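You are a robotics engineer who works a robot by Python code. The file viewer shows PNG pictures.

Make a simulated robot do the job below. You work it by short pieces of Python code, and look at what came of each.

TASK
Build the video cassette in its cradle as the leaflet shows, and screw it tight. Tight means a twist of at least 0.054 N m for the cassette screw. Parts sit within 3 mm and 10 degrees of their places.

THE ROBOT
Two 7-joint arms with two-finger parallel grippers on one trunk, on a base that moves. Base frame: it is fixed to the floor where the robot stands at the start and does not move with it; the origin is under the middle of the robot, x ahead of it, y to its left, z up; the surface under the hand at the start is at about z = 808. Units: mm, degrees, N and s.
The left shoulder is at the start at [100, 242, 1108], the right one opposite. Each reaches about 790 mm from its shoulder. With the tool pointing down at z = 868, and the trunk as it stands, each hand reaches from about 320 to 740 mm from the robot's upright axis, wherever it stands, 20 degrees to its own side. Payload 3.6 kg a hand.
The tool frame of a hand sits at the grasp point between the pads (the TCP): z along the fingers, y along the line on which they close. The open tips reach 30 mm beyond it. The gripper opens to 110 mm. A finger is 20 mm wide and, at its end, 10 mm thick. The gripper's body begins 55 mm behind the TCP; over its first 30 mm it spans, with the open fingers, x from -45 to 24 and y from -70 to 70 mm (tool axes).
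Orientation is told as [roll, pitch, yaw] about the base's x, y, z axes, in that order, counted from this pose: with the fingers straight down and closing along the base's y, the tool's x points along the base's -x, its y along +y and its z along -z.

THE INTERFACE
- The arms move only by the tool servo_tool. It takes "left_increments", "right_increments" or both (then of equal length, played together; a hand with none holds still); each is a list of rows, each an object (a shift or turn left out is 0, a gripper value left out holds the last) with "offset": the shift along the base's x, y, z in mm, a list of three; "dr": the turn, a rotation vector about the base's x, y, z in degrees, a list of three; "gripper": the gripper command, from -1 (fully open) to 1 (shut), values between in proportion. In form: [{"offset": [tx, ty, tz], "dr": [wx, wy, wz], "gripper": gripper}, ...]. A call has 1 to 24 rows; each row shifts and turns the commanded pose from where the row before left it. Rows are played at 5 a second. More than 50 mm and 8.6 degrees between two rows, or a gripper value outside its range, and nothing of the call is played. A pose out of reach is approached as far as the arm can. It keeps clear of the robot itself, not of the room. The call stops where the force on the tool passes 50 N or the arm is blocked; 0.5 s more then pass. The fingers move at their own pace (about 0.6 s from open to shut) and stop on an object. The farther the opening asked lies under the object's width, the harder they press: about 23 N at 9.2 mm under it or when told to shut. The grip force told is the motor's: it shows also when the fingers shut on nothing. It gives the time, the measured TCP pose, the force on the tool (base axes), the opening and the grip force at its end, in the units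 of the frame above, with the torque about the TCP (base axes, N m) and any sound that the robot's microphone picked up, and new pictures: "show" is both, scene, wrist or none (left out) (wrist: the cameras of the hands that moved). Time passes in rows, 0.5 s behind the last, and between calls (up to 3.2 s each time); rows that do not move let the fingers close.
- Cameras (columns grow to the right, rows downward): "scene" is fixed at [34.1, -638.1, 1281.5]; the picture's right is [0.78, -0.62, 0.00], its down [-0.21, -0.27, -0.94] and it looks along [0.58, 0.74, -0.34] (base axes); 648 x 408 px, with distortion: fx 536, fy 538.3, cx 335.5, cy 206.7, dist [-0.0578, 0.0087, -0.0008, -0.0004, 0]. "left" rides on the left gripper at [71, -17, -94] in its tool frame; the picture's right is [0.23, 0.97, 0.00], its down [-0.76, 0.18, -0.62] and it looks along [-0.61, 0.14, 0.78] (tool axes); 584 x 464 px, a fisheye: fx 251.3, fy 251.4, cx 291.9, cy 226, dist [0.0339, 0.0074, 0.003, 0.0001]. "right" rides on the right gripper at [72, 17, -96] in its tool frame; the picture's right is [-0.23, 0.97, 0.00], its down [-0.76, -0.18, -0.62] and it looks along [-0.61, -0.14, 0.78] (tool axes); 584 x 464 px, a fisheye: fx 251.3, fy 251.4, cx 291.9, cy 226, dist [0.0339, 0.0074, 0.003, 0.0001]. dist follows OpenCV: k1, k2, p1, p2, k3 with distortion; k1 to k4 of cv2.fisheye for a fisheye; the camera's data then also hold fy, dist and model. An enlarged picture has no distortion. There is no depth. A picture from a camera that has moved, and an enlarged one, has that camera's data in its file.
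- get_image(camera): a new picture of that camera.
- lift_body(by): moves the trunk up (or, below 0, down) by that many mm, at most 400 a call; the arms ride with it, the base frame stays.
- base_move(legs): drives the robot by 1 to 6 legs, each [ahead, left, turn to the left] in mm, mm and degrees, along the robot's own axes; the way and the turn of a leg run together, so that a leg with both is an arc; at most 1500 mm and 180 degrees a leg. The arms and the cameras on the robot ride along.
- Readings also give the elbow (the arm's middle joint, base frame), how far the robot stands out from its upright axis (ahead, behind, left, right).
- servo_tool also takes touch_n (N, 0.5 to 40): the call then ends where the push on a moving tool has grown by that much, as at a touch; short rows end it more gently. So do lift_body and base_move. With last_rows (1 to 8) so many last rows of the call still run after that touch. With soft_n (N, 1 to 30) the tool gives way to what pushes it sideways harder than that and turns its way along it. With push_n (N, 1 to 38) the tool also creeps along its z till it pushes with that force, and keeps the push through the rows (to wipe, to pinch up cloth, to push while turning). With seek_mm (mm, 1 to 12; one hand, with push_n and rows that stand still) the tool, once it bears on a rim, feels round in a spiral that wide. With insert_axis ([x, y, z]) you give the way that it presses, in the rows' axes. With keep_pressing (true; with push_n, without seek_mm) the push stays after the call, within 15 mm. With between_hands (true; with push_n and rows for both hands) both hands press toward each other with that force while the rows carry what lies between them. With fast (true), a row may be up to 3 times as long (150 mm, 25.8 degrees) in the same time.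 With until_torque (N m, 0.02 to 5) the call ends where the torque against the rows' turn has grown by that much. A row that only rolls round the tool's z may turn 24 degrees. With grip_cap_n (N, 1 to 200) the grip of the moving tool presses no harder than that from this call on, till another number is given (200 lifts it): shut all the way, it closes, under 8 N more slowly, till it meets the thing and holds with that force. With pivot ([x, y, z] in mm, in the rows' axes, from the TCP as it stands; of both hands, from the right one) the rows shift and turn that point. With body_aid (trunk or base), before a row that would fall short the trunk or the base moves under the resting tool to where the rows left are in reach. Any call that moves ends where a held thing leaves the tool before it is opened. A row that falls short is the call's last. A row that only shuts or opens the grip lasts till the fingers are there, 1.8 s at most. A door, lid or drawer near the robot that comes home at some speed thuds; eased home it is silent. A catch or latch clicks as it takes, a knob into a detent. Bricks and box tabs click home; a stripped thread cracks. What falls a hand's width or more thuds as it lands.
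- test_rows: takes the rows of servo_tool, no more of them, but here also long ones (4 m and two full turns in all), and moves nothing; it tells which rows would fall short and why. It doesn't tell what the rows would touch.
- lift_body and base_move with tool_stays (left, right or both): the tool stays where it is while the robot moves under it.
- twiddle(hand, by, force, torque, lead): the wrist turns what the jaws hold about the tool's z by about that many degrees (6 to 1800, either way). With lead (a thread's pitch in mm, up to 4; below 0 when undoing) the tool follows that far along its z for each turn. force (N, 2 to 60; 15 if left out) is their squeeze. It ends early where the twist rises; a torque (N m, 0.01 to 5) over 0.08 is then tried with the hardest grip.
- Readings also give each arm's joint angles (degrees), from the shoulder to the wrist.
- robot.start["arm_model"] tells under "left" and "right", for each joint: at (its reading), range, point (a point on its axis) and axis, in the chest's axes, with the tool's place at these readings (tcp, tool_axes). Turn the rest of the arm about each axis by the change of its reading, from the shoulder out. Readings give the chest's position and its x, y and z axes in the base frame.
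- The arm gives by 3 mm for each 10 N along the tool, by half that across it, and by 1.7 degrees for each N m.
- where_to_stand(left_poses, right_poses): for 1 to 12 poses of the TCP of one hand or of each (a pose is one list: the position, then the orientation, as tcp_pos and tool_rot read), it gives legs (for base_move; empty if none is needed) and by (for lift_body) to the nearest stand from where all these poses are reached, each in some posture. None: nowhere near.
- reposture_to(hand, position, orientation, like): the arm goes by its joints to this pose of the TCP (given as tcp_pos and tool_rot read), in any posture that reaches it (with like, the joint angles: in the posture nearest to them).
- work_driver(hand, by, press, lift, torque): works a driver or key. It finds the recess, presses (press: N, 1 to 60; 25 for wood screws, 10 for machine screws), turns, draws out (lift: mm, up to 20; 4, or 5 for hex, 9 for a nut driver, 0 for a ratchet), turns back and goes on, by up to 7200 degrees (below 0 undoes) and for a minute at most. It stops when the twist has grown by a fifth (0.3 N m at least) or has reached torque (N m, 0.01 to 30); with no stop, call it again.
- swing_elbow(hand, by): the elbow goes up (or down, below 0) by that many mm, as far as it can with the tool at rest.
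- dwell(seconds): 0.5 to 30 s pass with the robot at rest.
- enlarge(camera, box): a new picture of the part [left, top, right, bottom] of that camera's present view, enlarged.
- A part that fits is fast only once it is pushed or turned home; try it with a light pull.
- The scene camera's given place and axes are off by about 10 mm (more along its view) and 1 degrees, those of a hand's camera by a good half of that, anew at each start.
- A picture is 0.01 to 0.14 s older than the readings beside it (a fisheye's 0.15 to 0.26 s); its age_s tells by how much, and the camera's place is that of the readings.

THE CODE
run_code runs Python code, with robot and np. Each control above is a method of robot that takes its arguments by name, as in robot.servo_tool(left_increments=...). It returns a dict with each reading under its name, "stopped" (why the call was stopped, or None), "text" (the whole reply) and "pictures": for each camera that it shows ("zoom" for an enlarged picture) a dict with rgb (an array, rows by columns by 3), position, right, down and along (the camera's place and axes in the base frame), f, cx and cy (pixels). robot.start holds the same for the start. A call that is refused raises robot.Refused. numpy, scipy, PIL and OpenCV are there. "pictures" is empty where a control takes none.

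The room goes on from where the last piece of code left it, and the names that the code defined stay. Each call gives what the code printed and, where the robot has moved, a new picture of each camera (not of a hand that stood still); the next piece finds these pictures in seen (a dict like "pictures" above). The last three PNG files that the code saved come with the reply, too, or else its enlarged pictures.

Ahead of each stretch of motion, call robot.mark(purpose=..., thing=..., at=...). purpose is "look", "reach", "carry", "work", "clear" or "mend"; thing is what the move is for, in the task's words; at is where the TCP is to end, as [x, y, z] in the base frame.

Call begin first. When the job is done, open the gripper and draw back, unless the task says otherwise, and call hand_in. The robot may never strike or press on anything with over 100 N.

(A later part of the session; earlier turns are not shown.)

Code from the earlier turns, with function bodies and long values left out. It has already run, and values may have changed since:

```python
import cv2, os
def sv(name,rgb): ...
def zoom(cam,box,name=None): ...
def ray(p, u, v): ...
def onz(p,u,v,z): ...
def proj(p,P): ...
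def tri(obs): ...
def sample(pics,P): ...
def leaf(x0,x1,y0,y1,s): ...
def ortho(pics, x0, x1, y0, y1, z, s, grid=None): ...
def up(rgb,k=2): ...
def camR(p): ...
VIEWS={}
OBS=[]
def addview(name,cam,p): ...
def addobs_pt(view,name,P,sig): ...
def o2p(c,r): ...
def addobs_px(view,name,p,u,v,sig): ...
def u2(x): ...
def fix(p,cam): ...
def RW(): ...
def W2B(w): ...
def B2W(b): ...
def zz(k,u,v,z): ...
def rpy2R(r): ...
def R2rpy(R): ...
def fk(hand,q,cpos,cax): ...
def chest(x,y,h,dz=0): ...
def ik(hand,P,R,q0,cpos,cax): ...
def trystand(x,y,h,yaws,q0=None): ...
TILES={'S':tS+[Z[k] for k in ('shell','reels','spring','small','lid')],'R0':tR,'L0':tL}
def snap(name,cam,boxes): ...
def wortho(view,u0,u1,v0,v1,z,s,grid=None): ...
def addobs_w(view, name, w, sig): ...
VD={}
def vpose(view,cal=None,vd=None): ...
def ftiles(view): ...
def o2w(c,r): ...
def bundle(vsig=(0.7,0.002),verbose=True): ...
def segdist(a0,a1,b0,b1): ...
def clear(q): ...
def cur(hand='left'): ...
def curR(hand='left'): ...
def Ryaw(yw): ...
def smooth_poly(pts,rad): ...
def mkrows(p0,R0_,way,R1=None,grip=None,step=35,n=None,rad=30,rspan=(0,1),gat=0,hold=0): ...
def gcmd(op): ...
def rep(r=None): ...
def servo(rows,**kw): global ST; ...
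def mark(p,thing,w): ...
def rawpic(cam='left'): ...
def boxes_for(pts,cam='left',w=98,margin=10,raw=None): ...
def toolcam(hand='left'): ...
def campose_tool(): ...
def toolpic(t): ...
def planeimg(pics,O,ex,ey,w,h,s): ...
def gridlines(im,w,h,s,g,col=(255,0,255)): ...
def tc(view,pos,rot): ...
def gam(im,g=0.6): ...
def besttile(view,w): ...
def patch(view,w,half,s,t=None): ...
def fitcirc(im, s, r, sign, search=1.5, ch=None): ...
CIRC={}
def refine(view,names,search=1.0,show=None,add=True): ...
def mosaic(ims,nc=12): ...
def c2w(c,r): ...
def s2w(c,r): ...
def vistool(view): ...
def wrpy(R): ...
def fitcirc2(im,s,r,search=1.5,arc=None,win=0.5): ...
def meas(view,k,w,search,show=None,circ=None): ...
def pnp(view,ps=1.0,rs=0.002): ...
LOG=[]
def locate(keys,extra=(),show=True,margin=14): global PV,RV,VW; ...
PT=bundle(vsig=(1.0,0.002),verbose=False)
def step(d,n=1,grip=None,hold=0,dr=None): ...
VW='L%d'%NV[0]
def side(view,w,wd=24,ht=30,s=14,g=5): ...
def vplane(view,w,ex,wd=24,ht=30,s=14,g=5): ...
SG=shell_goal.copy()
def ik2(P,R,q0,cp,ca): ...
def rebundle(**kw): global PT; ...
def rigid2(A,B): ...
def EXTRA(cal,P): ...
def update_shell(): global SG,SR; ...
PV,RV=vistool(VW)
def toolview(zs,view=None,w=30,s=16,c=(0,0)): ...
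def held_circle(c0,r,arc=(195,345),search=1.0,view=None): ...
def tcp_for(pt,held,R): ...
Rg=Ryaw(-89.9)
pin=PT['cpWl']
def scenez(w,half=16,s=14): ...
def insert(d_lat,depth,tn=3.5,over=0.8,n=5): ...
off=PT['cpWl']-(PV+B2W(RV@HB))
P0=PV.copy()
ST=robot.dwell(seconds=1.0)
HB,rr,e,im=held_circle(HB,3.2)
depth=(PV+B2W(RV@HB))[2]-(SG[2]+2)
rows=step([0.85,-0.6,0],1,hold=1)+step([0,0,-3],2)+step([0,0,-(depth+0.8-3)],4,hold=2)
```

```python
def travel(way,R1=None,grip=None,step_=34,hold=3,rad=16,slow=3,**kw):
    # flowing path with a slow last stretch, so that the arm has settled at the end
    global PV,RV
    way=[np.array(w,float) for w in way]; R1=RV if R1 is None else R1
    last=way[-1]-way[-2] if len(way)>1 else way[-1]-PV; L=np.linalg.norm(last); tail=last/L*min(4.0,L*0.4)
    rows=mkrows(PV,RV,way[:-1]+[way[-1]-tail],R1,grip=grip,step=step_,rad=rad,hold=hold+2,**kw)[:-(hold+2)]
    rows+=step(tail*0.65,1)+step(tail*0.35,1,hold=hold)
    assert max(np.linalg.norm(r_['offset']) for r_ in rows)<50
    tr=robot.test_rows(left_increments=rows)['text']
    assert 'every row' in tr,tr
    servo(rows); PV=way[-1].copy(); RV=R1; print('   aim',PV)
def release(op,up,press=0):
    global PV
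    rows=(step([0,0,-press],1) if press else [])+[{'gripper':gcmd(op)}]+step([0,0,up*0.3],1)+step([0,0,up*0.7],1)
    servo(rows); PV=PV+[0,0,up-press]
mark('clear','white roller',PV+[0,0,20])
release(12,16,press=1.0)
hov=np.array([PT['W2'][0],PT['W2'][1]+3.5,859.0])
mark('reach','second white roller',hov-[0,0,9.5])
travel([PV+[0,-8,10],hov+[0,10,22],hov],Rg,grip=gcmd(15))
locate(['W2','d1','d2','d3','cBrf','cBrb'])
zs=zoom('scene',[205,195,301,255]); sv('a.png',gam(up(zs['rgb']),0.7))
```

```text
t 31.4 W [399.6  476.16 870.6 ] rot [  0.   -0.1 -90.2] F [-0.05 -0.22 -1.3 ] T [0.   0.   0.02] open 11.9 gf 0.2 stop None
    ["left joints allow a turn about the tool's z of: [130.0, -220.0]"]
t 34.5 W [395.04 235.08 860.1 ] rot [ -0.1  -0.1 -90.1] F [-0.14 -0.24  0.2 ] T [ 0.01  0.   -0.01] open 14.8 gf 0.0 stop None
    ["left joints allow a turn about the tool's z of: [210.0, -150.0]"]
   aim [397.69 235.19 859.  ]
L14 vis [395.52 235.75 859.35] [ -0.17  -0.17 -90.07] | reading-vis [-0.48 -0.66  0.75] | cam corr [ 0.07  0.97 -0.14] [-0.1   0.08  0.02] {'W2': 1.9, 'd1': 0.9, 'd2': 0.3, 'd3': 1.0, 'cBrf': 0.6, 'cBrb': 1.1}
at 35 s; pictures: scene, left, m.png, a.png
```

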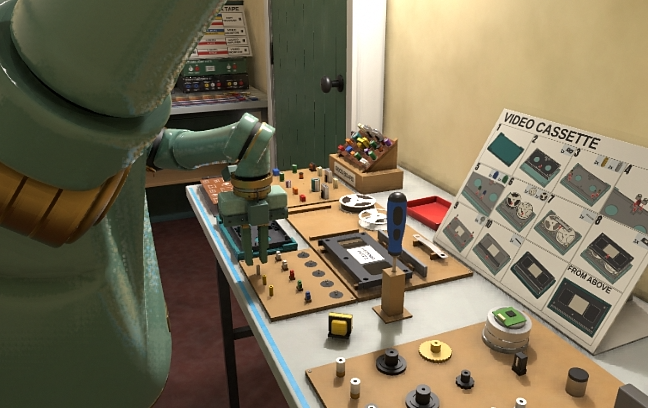

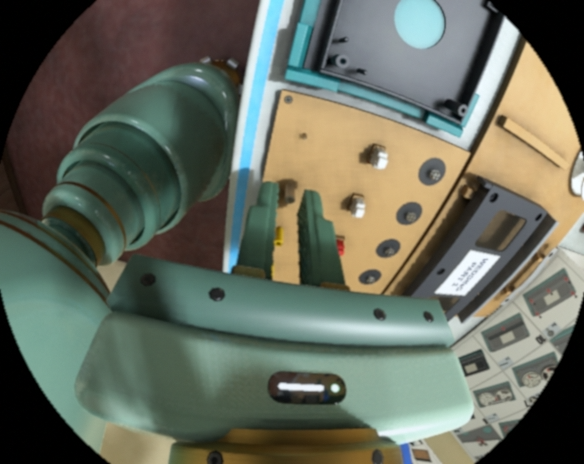

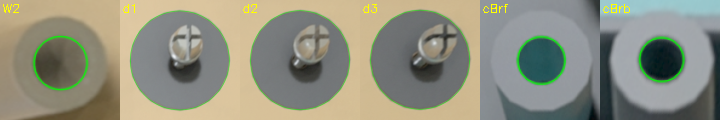

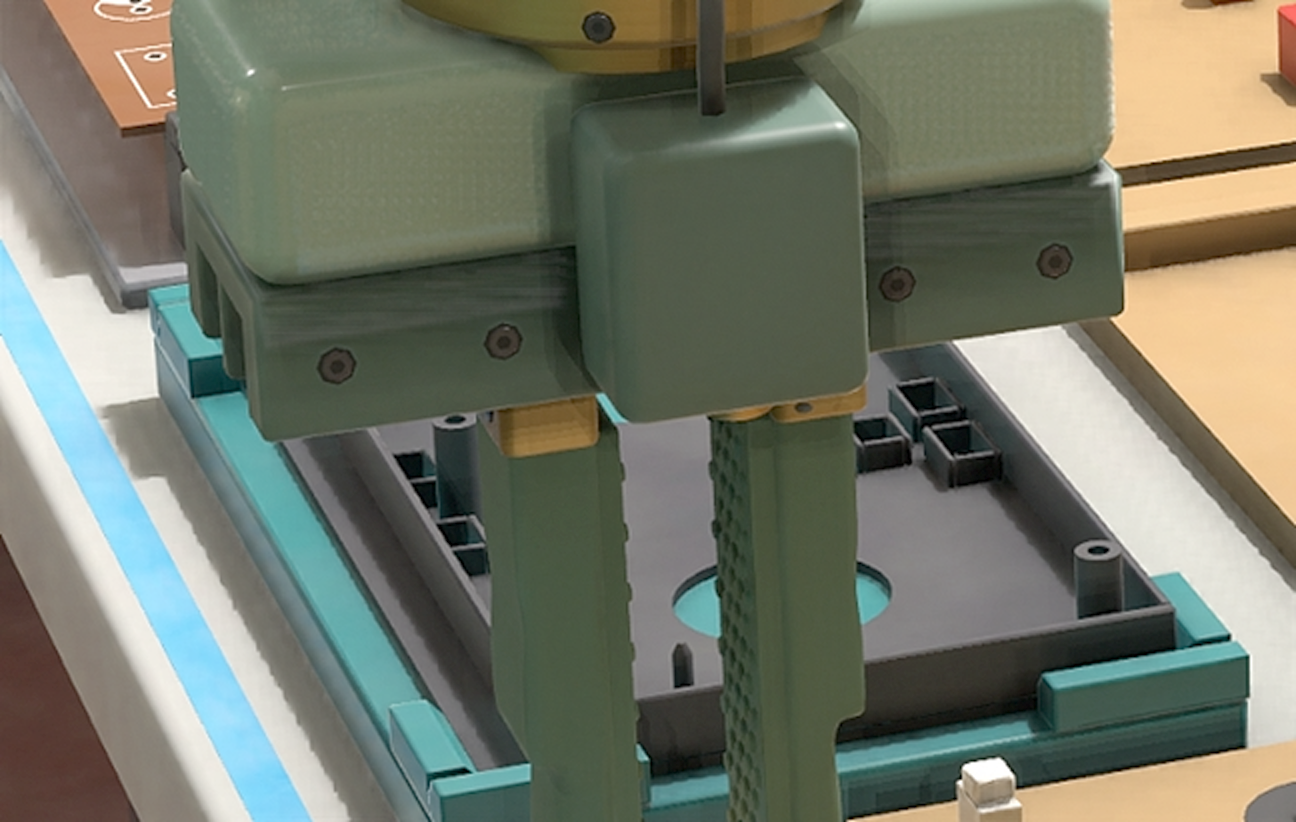

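```python
def pick(tgt,cap=18):
    global PV
    d=np.array(tgt)-PV; print('pick move',d); assert np.abs(d[:2]).max()<4
    servo(step([d[0],d[1],d[2]*0.35],1)+step([0,0,d[2]*0.45],1)+step([0,0,d[2]*0.2],1,hold=1)+[{'gripper':1.0}],grip_cap_n=cap); PV=np.array(tgt,float)
pick([PT['W2'][0],PT['W2'][1]+3.5,PT['W2'][2]-5.5+30])
locate(['d1','d2','d3','cBrf','cBrb'],extra=[PT['W2']],show=False)
top=RV.T@W2B(PT['W2']-PV); print('roller top in tool',top)
HB,rr,e,im=held_circle([top[0],0.15,top[2]+17],3.22,arc=(235,350)); print(HB,rr,e)
i1=toolview([HB[2]],w=32,s=14)
pin=PT['cpWr']; hov=tcp_for(pin+[0,0,2.5],HB,Rg)
mark('carry','second white roller',hov-[0,0,17])
travel([PV+[0,0,36],hov+[0,0,13],hov],Rg,rad=12)
locate(['cBrb','cBmf','d1','d2','cBrf'],extra=[pin])
HB,rr,e,im=held_circle(HB,3.22,arc=(235,350)); print(HB,rr,e); 
print('offset pin - roller bottom',pin-(PV+B2W(RV@HB)))
sv('a.png',np.hstack([i1,toolview([HB[2]],w=32,s=14),scenez(pin)]))
```

```text
pick move [ 2.17 -0.55 -9.84]
t 36.0 W [397.66 234.54 850.8 ] rot [ -0.1  -0.1 -90.1] F [0.07 0.12 0.4 ] T [ 0.03 -0.    0.01] open 4.7 gf 13.0 stop None
    ["left joints allow a turn about the tool's z of: [200.0, -150.0]"]
L15 vis [397.58 235.41 849.53] [ -0.14  -0.13 -90.06] | reading-vis [ 0.08 -0.87  1.27] | cam corr [-1.35  0.98 -1.8 ] [-0.02  0.06 -0.03] {'d1': 0.8, 'd2': 0.4, 'd3': 0.4, 'cBrf': 0.3, 'cBrb': 0.9}
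roller top in tool [-3.67  0.17 24.53]
[-3.69 -0.09 41.53] 3.3676133217231006 0.015360515729254676
t 38.3 W [403.37 337.16 873.2 ] rot [ -0.1   0.2 -90.2] F [-0.51 -0.03  0.  ] T [ 0.02 -0.    0.01] open 4.6 gf 22.6 stop None
    ["left joints allow a turn about the tool's z of: [190.0, -170.0]"]
   aim [401.95 337.52 872.6 ]
L16 vis [403.22 337.42 873.17] [ -0.05   0.25 -90.06] | reading-vis [ 0.15 -0.26  0.03] | cam corr [-0.79  0.61  0.17] [-0.12  0.01  0.04] {'cBrb': 1.1, 'cBmf': 0.1, 'd1': 0.8, 'd2': 0.3}
[-3.66 -0.03 41.53] 3.3602917439112723 0.01012268725609955
offset pin - roller bottom [-1.29 -0.11 -3.06]
at 38 s; pictures: scene, left, m.png, a.png
```

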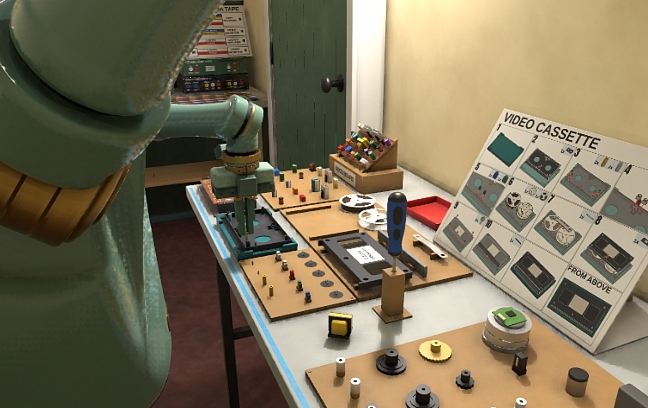

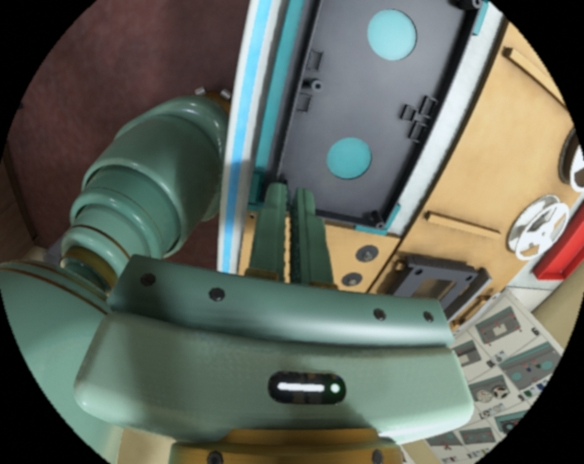

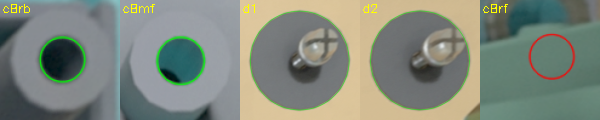

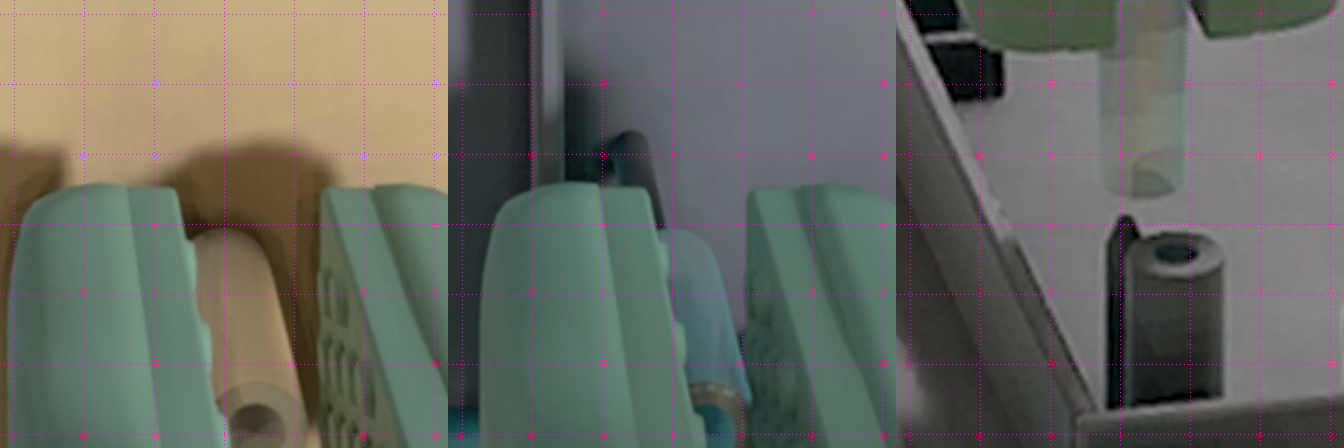

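```python
def insert(off,depth,tn=3.5,over=0.8):
    global PV
    rows=step([off[0],off[1],0],1,hold=1)+step([0,0,-4],2)+step([0,0,-(depth+over-4)],max(1,int(np.ceil((depth+over-4)/3.5))),hold=1)
    servo(rows,touch_n=tn); PV=PV+[off[0],off[1],-depth-over]
off=pin-(PV+B2W(RV@HB)); depth=(PV+B2W(RV@HB))[2]-(SG[2]+2)
insert(off,depth,over=1.2)
locate(['cBrb','cBmf','d1','d2'],extra=[pin],show=False)
print('roller bottom',PV+B2W(RV@HB),'pin',pin,'floor',SG[2]+2)
sv('a.png',np.hstack([toolview([24.5],w=32,s=14),scenez(pin-[0,0,4])]))
```

```text
t 40.8 W [400.37 336.36 856.4 ] rot [ -0.1   0.2 -90.2] F [-0.55 -0.66  2.  ] T [-0.03 -0.01  0.04] open 4.6 gf 22.4 stop stopped in row 10 (left hand): the force on the tool changed by as much as was asked; the commanded pose now lies on the row's line, as far along as the tool got
    ["left joints allow a turn about the tool's z of: [170.0, -170.0]", "stopped in row 10 (left hand): the force on the tool changed by as much as was asked; the commanded pose now lies on the row's line, as far along as the tool got"]
L17 vis [401.86 337.   855.05] [ -0.15   0.21 -90.12] | reading-vis [-1.49 -0.64  1.35] | cam corr [ 0.43 -0.6  -0.15] [-0.03  0.11 -0.05] {'cBrb': 6.5, 'cBmf': 0.7, 'd1': 1.2, 'd2': 1.7}
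roller bottom [401.72 333.49 813.51] pin [401.87 333.83 828.57] floor 813.8672395685247
at 41 s; pictures: scene, left, a.png
```

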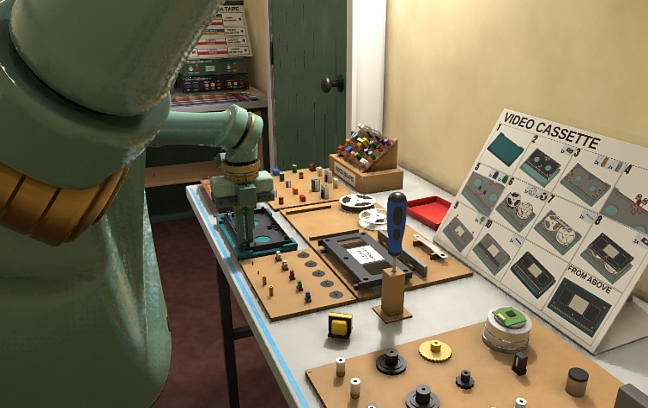

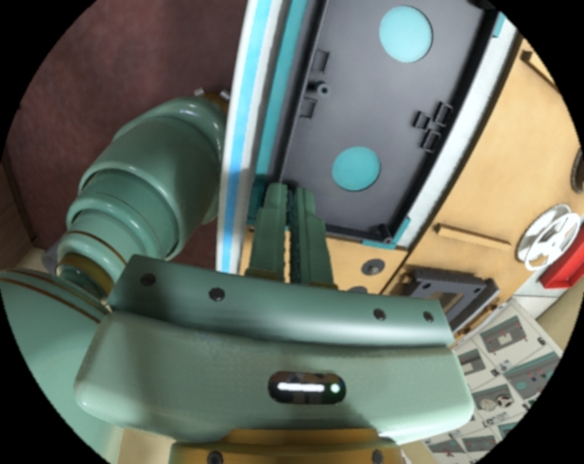

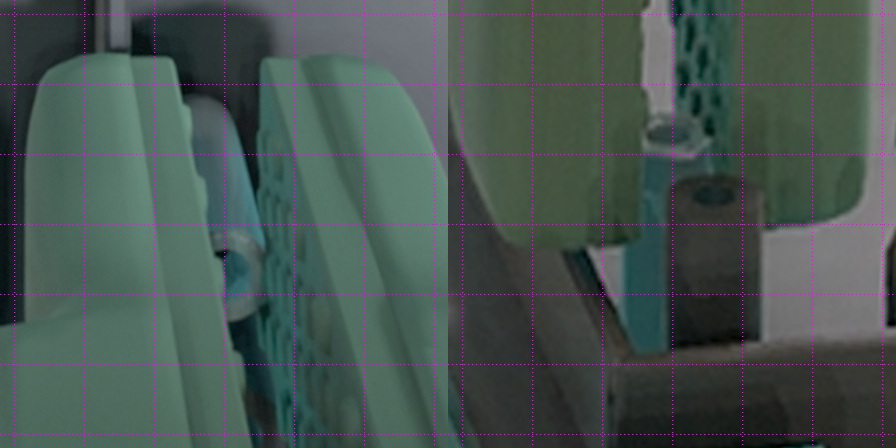

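```python
_meas=meas
def meas(view,k,w,search,show=None,circ=None):
    if not k.startswith('cH'): return _meas(view,k,w,search,show,circ)
    r_=15.92; im=patch(view,w,r_+search+2,12)
    if im is None: return None
    o=B2W(vpose(view)[0])-w; a=np.degrees(np.arctan2(-o[0],-o[1]))
    d,rr,e,sc=fitcirc2(im,12,r_,search,(a-85,a+85),win=0.4); good=e<0.07 and sc>0.6 and abs(rr-r_)<0.25
    if show is not None:
        n=im.shape[0]; im=gam(im).copy(); cv2.circle(im,(int((n/2-d[1]*12)*16),int((n/2-d[0]*12)*16)),int(rr*12*16),(0,255,0) if good else (255,0,0),2,cv2.LINE_AA,4)
        im=cv2.resize(im,(120,120),interpolation=cv2.INTER_AREA); cv2.putText(im,k+' %.2f'%rr,(2,12),0,0.4,(255,255,0),1); show.append(im)
    return (np.array(w)+np.r_[d,0]) if good else None
for k in ('cHl','cHr'): CIRC[k]=(15.92,0)
for k in ('bs1','bs2','bs3','bs4'): CIRC[k]=(2.6,0)
mark('clear','second white roller',PV+[0,0,16])
release(12,16)
R0g=Ryaw(0.1)
hov=np.array([PT['Y1'][0]+4,PT['Y1'][1],859.0])
mark('reach','yellow roller',hov-[0,0,9.5])
travel([PV+[0,-10,12],hov+[0,12,20],hov],R0g,grip=gcmd(15),rspan=(0.1,1))
locate(['Y1','Y2','d1','d2','d5','cBrf','cBrb','bs1','cHr'])
```

```text
t 42.0 W [400.18 337.86 870.9 ] rot [ -0.1   0.2 -90.2] F [-0.47 -0.95 -0.1 ] T [ 0.03 -0.02  0.03] open 11.9 gf 0.2 stop None
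    ["left joints allow a turn about the tool's z of: [190.0, -170.0]"]
t 46.5 W [399.47 191.97 859.5 ] rot [ 0.1  0.2 -0.1] F [-0.8  -0.11  0.3 ] T [-0.    0.01 -0.01] open 15.2 gf 0.1 stop None
    ["left joints allow a turn about the tool's z of: [300.0, -50.0]"]
   aim [401.83 191.69 859.  ]
L18 vis [401.02 191.76 858.61] [ 0.08  0.27 -0.17] | reading-vis [-1.55  0.21  0.89] | cam corr [ 0.3  -0.42 -0.67] [ 0.05  0.04 -0.12] {'Y1': 0.6, 'Y2': 0.3, 'd5': 0.7, 'cBrf': 3.9, 'cBrb': 0.4, 'bs1': 3.3}
at 47 s; pictures: scene, left, m.png
```

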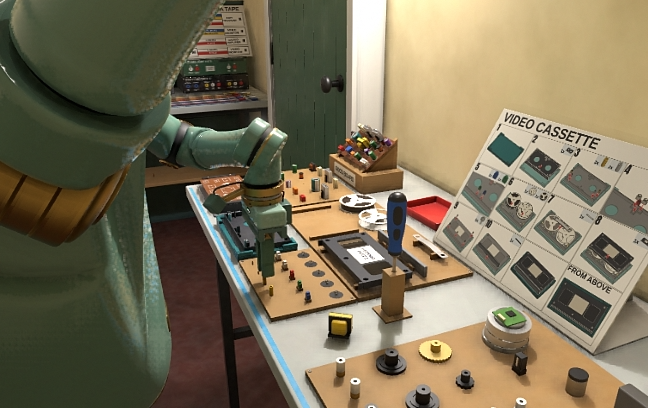

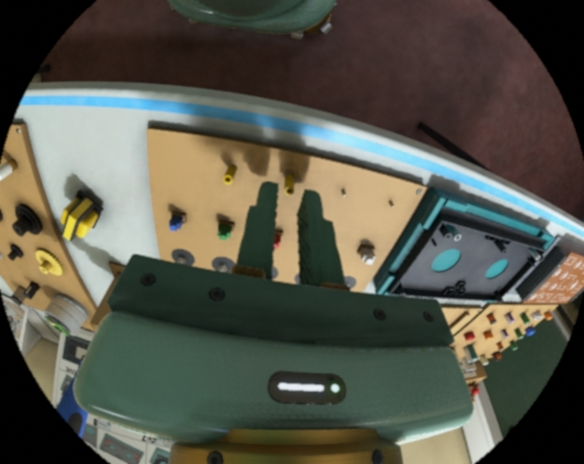

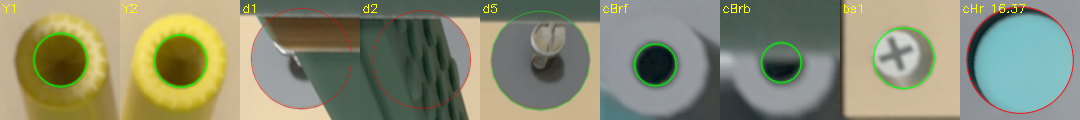

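```python
pick([PT['Y1'][0]+4,PT['Y1'][1],PT['Y1'][2]-5.5+30])
locate(['Y2','d5','cBrf'],extra=[PT['Y1']],show=False)
top=RV.T@W2B(PT['Y1']-PV); print('roller top in tool',top)
HB,rr,e,im=held_circle([top[0],0.15,top[2]+17],3.25); print(HB,rr,e)
i1=toolview([HB[2]],w=32,s=14)
pin=PT['cpYl']; hov=tcp_for(pin+[0,0,3.5],HB,R0g)
mark('carry','yellow roller',hov-[0,0,18])
travel([PV+[0,0,36],hov+[0,0,14],hov],R0g,rad=12)
locate(['cBlf','cBlb','cBmf','cBrf','cHl','cHr'],extra=[pin])
HB,rr,e,im=held_circle(HB,3.25); print(HB,rr,e); 
print('offset pin - roller bottom',pin-(PV+B2W(RV@HB)))
sv('a.png',np.hstack([i1,toolview([HB[2]],w=32,s=14),scenez(pin)]))
```

```text
pick move [ 0.82 -0.07 -9.05]
t 48.0 W [402.54 192.48 850.3 ] rot [ 0.   0.3 -0.1] F [-0.34  0.12 -0.6 ] T [-0.06 -0.01  0.02] open 6.0 gf 14.1 stop None
    ["left joints allow a turn about the tool's z of: [300.0, -50.0]"]
L19 vis [402.92 191.76 849.18] [ 0.12  0.26 -0.19] | reading-vis [-0.37  0.72  1.12] | cam corr [ 0.79 -1.55 -2.03] [ 0.05 -0.04 -0.15] {'Y2': 0.9, 'd5': 0.8, 'cBrf': 0.8}
roller top in tool [ 4.97 -0.14 24.15]
[ 4.51 -0.24 41.15] 3.3358093691301134 0.043949175857644907
t 51.9 W [418.6  494.98 874.6 ] rot [-0.2 -0.4  0.4] F [-0.5  -0.44  0.1 ] T [ 0.01 -0.02  0.  ] open 5.6 gf 22.9 stop None
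    ["left joints allow a turn about the tool's z of: [210.0, -120.0]"]
   aim [420.08 493.65 873.21]
L20 vis [418.89 494.04 874.05] [-0.21 -0.25  0.73] | reading-vis [-0.29  0.94  0.55] | cam corr [ 1.1  -0.94 -1.2 ] [-0.07 -0.    0.22] {'cBlf': 0.3, 'cBmf': 0.2, 'cBrf': 0.7}
[ 4.85  0.2  41.15] 3.2535694830663515 0.04814443513224642
offset pin - roller bottom [ 1.35 -0.63 -4.31]
at 52 s; pictures: scene, left, m.png, a.png
```

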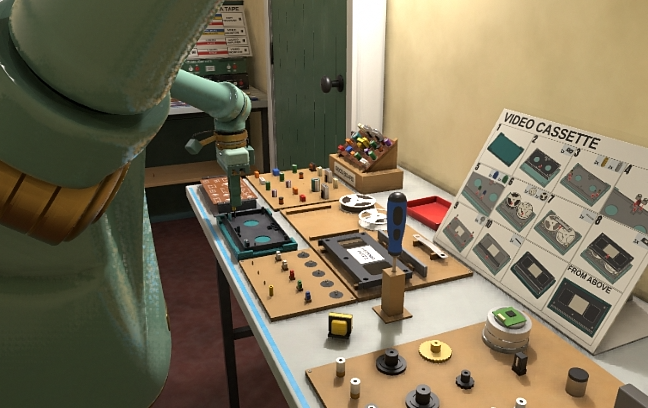

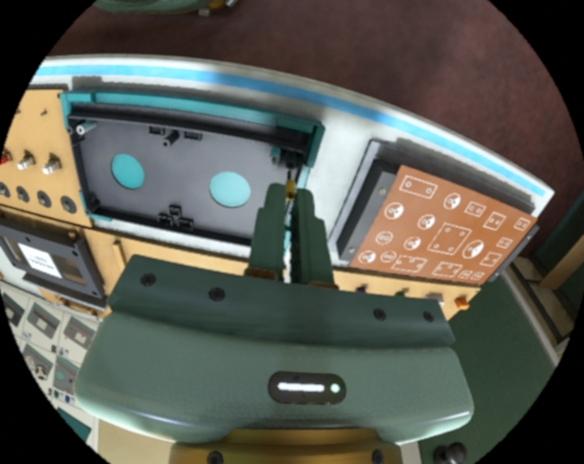

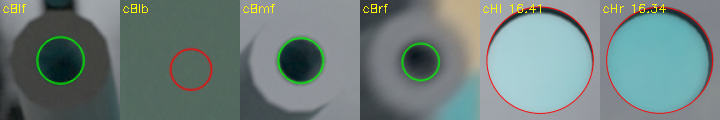

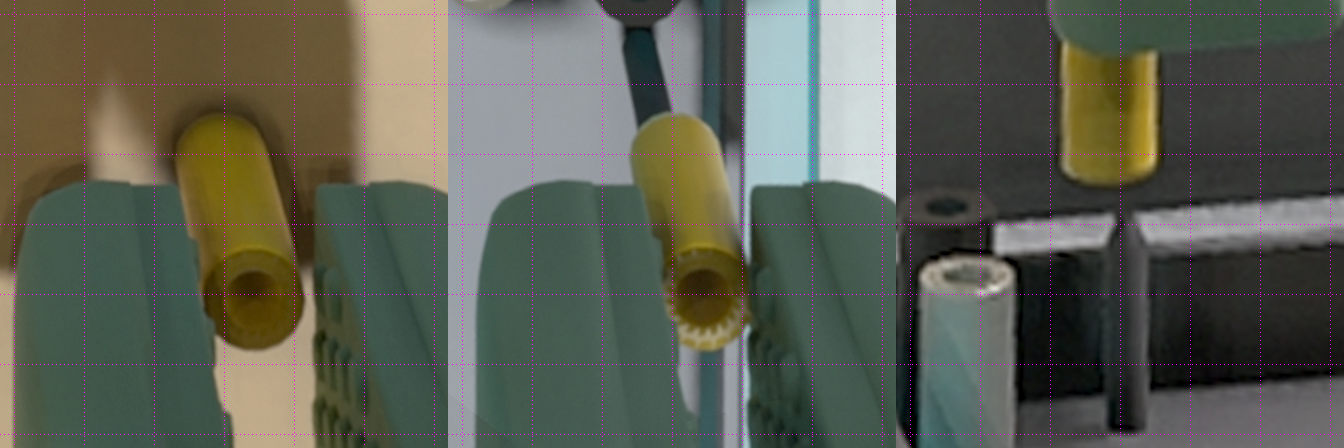

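```python
off=np.array([1.2,-0.6]); depth=(PV+B2W(RV@HB))[2]-(SG[2]+2)
insert(off,depth,over=1.0)
locate(['cBlf','cBmf','cBrf'],extra=[pin],show=False)
print('roller bottom',PV+B2W(RV@HB),'pin',pin,'floor',SG[2]+2)
sv('a.png',np.hstack([toolview([24.2],w=32,s=14),scenez(pin-[0,0,4])]))
```

```text
t 54.5 W [419.98 493.69 855.2 ] rot [-0.2 -0.3  0.4] F [-0.17 -1.29  2.  ] T [-0.    0.04 -0.05] open 5.6 gf 23.2 stop stopped in row 10 (left hand): the force on the tool changed by as much as was asked; the commanded pose now lies on the row's line, as far along as the tool got
    ["left joints allow a turn about the tool's z of: [210.0, -120.0]", "stopped in row 10 (left hand): the force on the tool changed by as much as was asked; the commanded pose now lies on the row's line, as far along as the tool got"]
L21 vis [420.36 493.15 855.53] [-0.26 -0.15  0.67] | reading-vis [-0.38  0.54 -0.33] | cam corr [ 1.21 -1.46 -0.68] [-0.07 -0.    0.3 ] {'cBlf': 0.2, 'cBmf': 0.5, 'cBrf': 0.9}
roller bottom [415.62 493.11 814.37] pin [415.57 493.4  828.57] floor 813.8672395685247
at 54 s; pictures: scene, left, a.png
```

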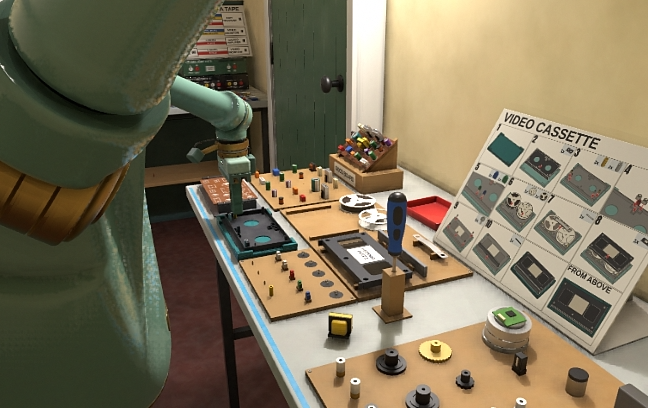

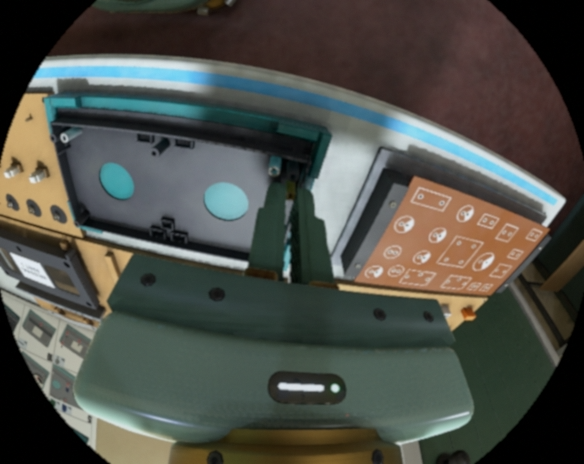

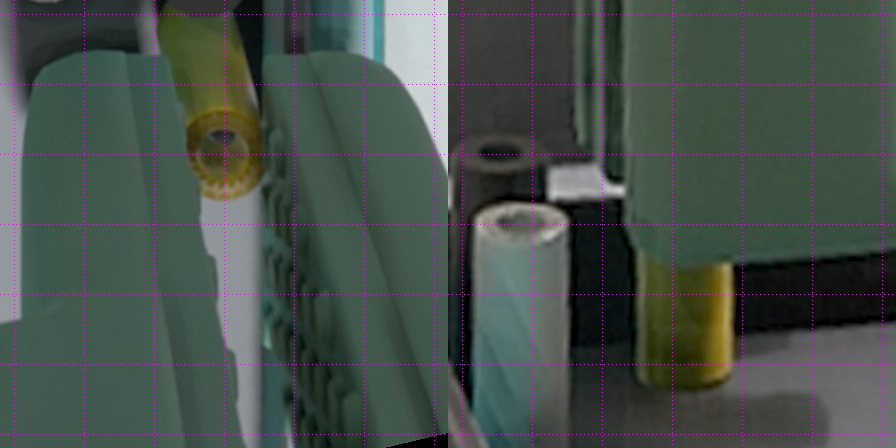

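```python
mark('clear','yellow roller',PV+[0,0,16])
release(12,16)
hov=np.array([PT['Y2'][0]+4,PT['Y2'][1],859.0])
mark('reach','second yellow roller',hov-[0,0,9.5])
travel([PV+[0,-10,10],hov+[0,12,20],hov],R0g,grip=gcmd(15))
locate(['Y2','d5','d2','cBrf'])
pick([PT['Y2'][0]+4,PT['Y2'][1],PT['Y2'][2]-5.5+30])
locate(['d5','d2','d1','cBrf'],extra=[PT['Y2']],show=False)
top=RV.T@W2B(PT['Y2']-PV); print('roller top in tool',top)
HB,rr,e,im=held_circle([top[0],0.15,top[2]+17],3.25); print(HB,rr,e)
i1=toolview([HB[2]],w=32,s=14); sv('a.png',i1)
```

```text
t 55.8 W [420.11 494.76 873.3 ] rot [-0.2 -0.4  0.4] F [-0.62 -0.79  0.9 ] T [0.03 0.01 0.03] open 11.4 gf 0.0 stop None
    ["left joints allow a turn about the tool's z of: [210.0, -120.0]"]
t 59.6 W [400.81 151.56 858.9 ] rot [-0.1 -0.3 -0.1] F [-0.2   0.36 -1.  ] T [-0.01  0.02  0.01] open 14.7 gf 0.0 stop None
    ["left joints allow a turn about the tool's z of: [310.0, -40.0]"]
   aim [401.99 151.71 859.  ]
L22 vis [401.59 150.96 858.58] [-0.06 -0.23 -0.16] | reading-vis [-0.78  0.6   0.32] | cam corr [-1.14 -1.58  0.51] [ 0.07  0.04 -0.13] {'Y2': 0.5, 'd5': 0.7, 'd2': 2.6, 'cBrf': 1.4}
pick move [ 0.4   0.76 -9.05]
t 61.7 W [400.99 152.43 850.6 ] rot [-0.2 -0.2 -0.1] F [-0.4  -0.83  0.6 ] T [-0.02  0.03  0.01] open 5.6 gf 18.1 stop None
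    ["left joints allow a turn about the tool's z of: [310.0, -50.0]"]
L23 vis [402.47 152.62 849.69] [-0.16 -0.04 -0.11] | reading-vis [-1.48 -0.19  0.91] | cam corr [ 0.24 -1.21  0.1 ] [-0.06  0.07 -0.06] {'d5': 0.8, 'd1': 2.1, 'cBrf': 1.1}
roller top in tool [ 4.49 -0.84 24.66]
[ 3.82 -0.4  41.66] 3.3331594075899016 0.03142778730923368
at 62 s; pictures: scene, left, m.png, a.png
```

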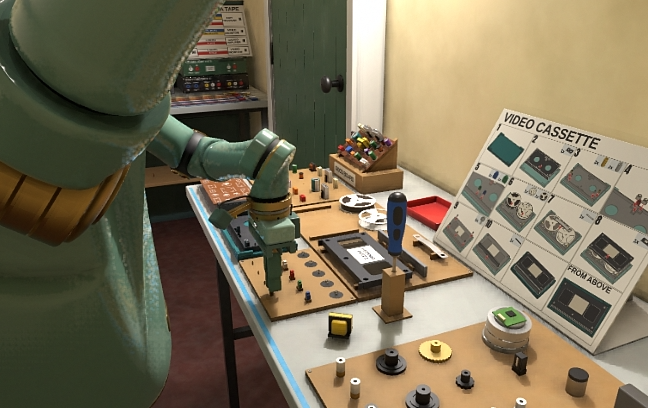

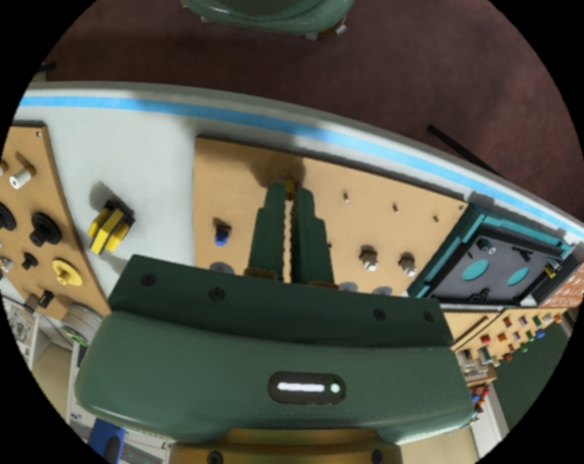

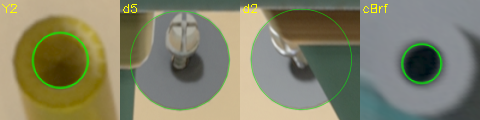

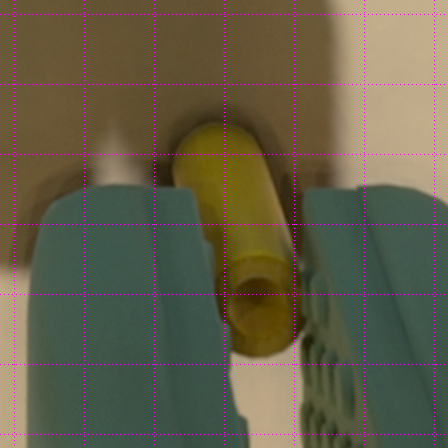

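```python
pin=PT['cpYr']; hov=tcp_for(pin+[0,0,3.5],HB,R0g)
mark('carry','second yellow roller',hov-[0,0,18])
travel([PV+[0,0,36],hov+[0,0,14],hov],R0g,rad=12)
locate(['cBrf','cBmf','cBlf','cBlb','d2','d3'],extra=[pin])
HB,rr,e,im=held_circle(HB,3.25); print(HB,rr,e); 
print('offset pin - roller bottom',pin-(PV+B2W(RV@HB)))
sv('a.png',np.hstack([toolview([HB[2]],w=32,s=14),scenez(pin)]))
```

```text
t 63.3 W [411.02 225.16 886.6 ] rot [ 0.  -0.2 -0.1] F [-0.21 -0.78  0.5 ] T [-0.03  0.07  0.02] open 0.1 gf 0.2 stop stopped in row 6 (left hand): the held thing left the tool; the commanded pose is now the measured one
    ["left joints allow a turn about the tool's z of: [300.0, -60.0]", 'stopped in row 6 (left hand): the held thing left the tool; the commanded pose is now the measured one']
   aim [420.26 320.81 873.73]
L24 vis [409.35 219.39 891.79] [ 0.18 -0.08  0.9 ] | reading-vis [ 1.67  5.77 -5.19] | cam corr [-0.51 -7.94  4.84] [ 0.14 -0.03  0.93] {'cBrf': 1.0, 'cBlf': 1.6}
[ 4.82 -1.4  41.66] 3.25 0.0
offset pin - roller bottom [ 11.83 102.35 -21.56]
at 63 s; pictures: scene, left, m.png, a.png
```

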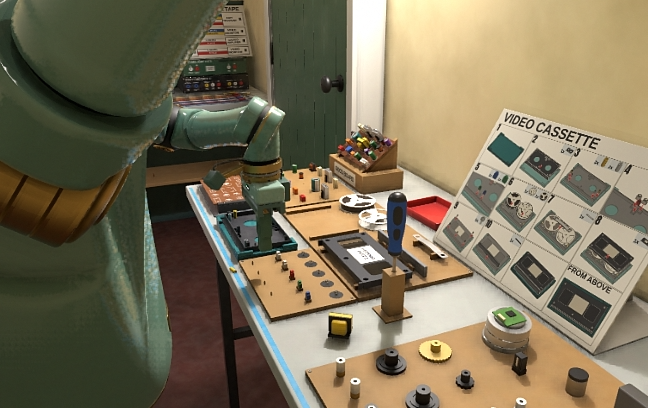

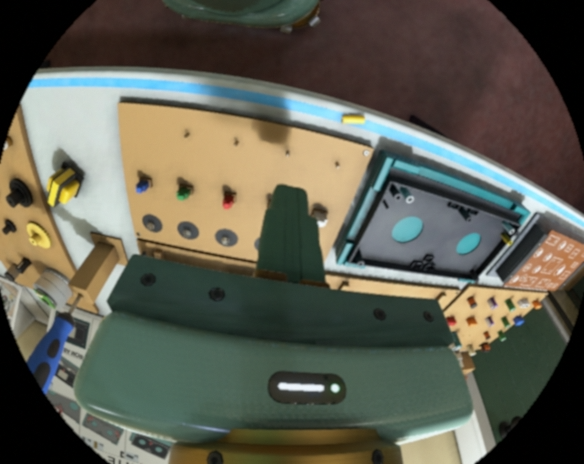

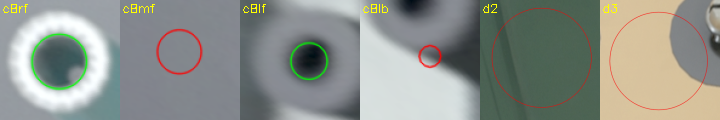

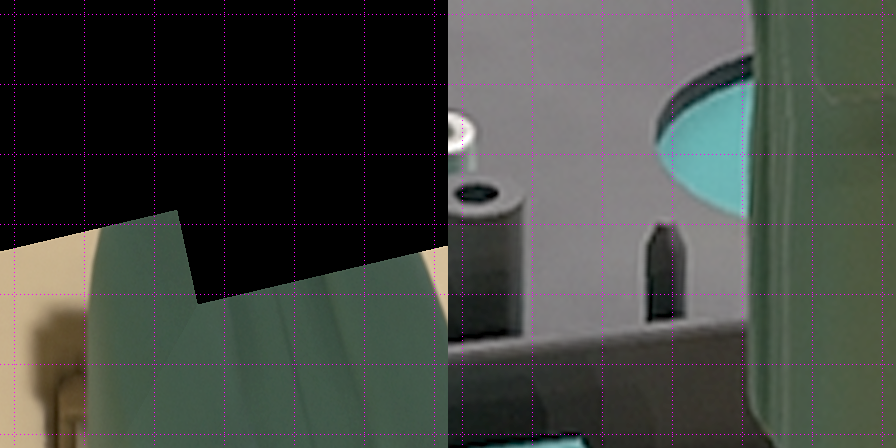

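```python
OBS[:]=[o for o in OBS if o[0]!=VW]; VD.pop(VW,None); LOG.pop()
print(ST['text'])
r1=rawpic(); print(r1['position'],r1['age_s'],seen['left']['position'])
za=zoom('left',[305,80,403,158]); zb=zoom('scene',[190,240,286,300])
sv('a.png',r1['rgb']); sv('b.png',up(za['rgb'],1.5)); sv('c.png',up(zb['rgb'],1.5))
```

```text
time: 63.3
left_tcp_pos: [455.1, 111.9, 886.6]
left_tool_rot: [0.0, -0.2, -15.0]
left_ft_force: [-0.4, -0.7, 0.5]
left_torque: [-0.01, 0.07, 0.02]
left_opening: 0.1
left_finger_force: 0.2
left_joint angles: [50.6, 51.4, -59.0, 134.2, 108.5, -127.8, 116.9]
left_elbow: [408.9, 393.4, 1027.9]
right_tcp_pos: [418.7, -260.3, 1318.9]
right_tool_rot: [0.1, 0.2, -40.2]
right_ft_force: [-0.2, -0.3, -0.5]
right_torque: [0.04, 0.0, 0.03]
right_opening: 110.2
right_finger_force: 0.1
right_joint angles: [152.9, 31.4, -103.0, 88.2, -96.3, 137.4, -147.8]
right_elbow: [211.2, -430.0, 1404.1]
left joints allow a turn about the tool's z of: [300.0, -60.0]
trunk travel left (down, up): [-295.0, 469.0]
robot x, y, heading: [69.1, -6.7, -14.6]
stands out: [457.0, 327.0, 541.0, 454.0]
chest position: [123.1, -16.3, 1181.9]
chest axes: [[0.9562, -0.2493, -0.1532], [0.2525, 0.9676, 0.0013], [0.1479, -0.04, 0.9882]]
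stopped in row 6 (left hand): the held thing left the tool; the commanded pose is now the measured one
[381.3 114.5 980.8] 0.226 [381.3 114.5 980.8]
at 63 s; pictures: a.png, b.png, c.png
```

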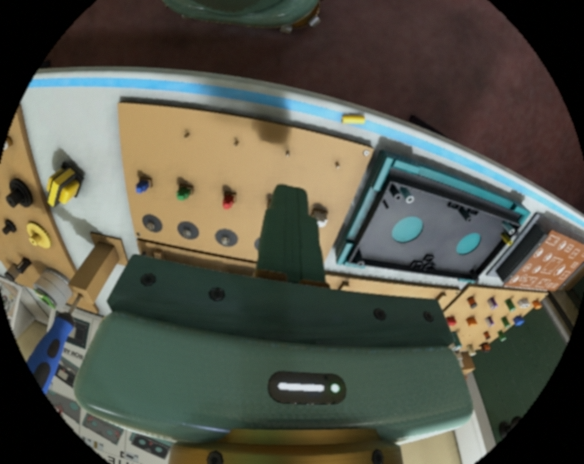

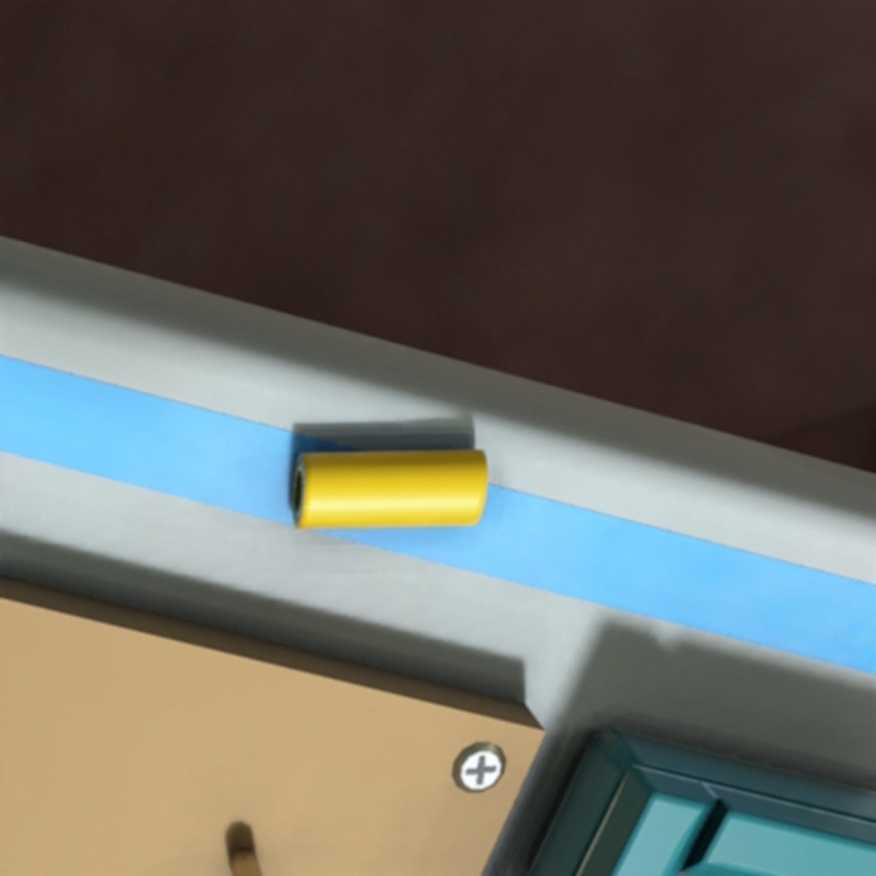

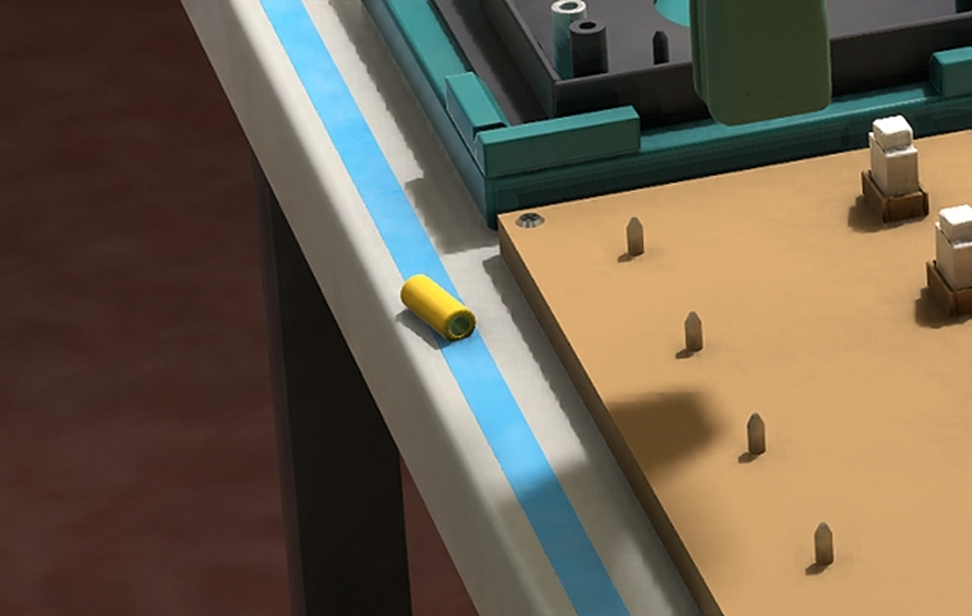

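```python
print(za['age_s'],zb['age_s'])
addview('S3','scene',zb); TILES['S3']=[zb]
addview('Lx','left',za); TILES['Lx']=[za]
snap('Lx','left',boxes_for([PT[k] for k in ('d5','d4','d3','cBrf','cBrb','Clf')],raw=r1))
sv('a.png',np.hstack([wortho(v,340,410,240,320,803.2,7,10) for v in ('S3','Lx')]))
sv('b.png',np.hstack([wortho(v,340,410,240,320,808,7,10) for v in ('S3','Lx')]))
print(PT['bs1'])
```

```text
0.226 0.06
[382.34 291.65 808.21]
at 63 s; pictures: a.png, b.png
```

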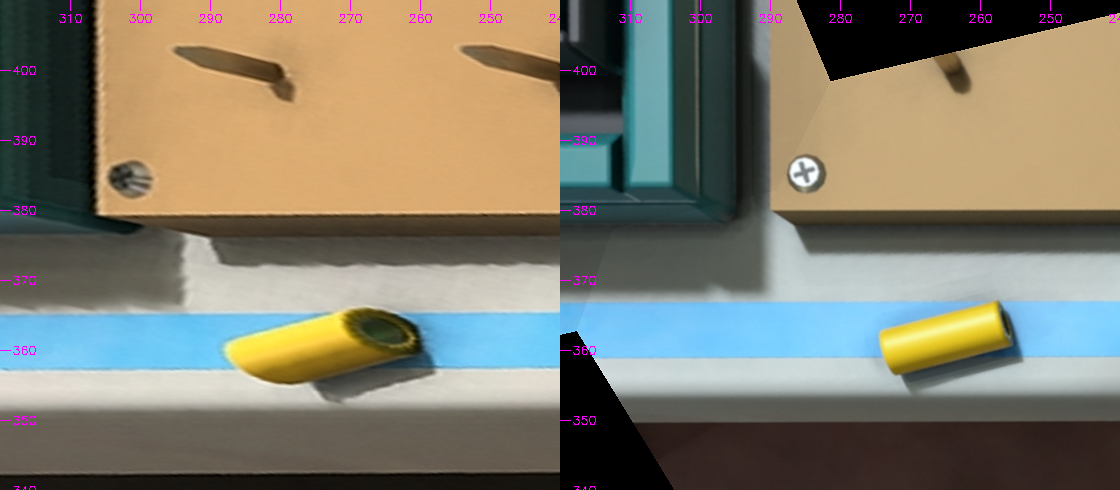

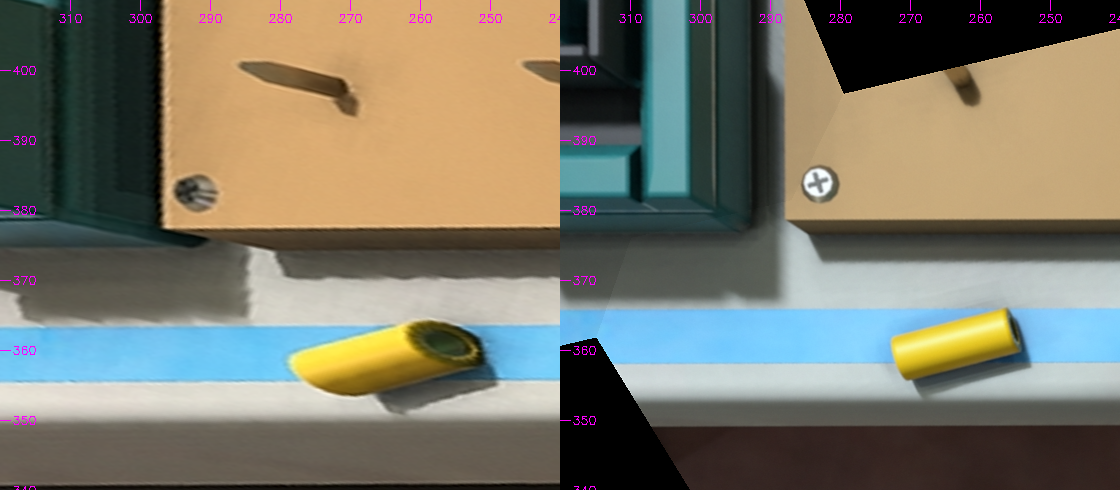

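```python
ST=robot.dwell(seconds=0.6); rep()
for v in ('Lx',): VIEWS.pop(v); TILES.pop(v)
locate(['d5','d4','d3','cBrf','cBrb','cBmf'],extra=[[361,274,803],[377,274,808]])
sv('a.png',np.hstack([wortho(VW,345,385,255,300,z,14,5) for z in (803.2,808)]))
print(ST['left_joint angles'])
```

```text
t 63.9 W [409.56 227.15 887.3 ] rot [-0.1 -0.2 -0.1] F [ 0.44 -0.09 -0.3 ] T [-0.01  0.02  0.01] open 0.1 gf 0.0 stop None
L25 vis [410.   226.37 886.54] [-0.   -0.13 -0.08] | reading-vis [-0.43  0.77  0.76] | cam corr [ 0.52 -0.64 -0.82] [ 0.05  0.02 -0.12] {'d5': 0.5, 'd4': 0.3, 'd3': 1.2, 'cBrf': 2.7, 'cBrb': 3.2, 'cBmf': 2.2}
[50.6, 51.4, -59.0, 134.1, 108.5, -127.7, 116.9]
at 64 s; pictures: scene, m.png, a.png
```

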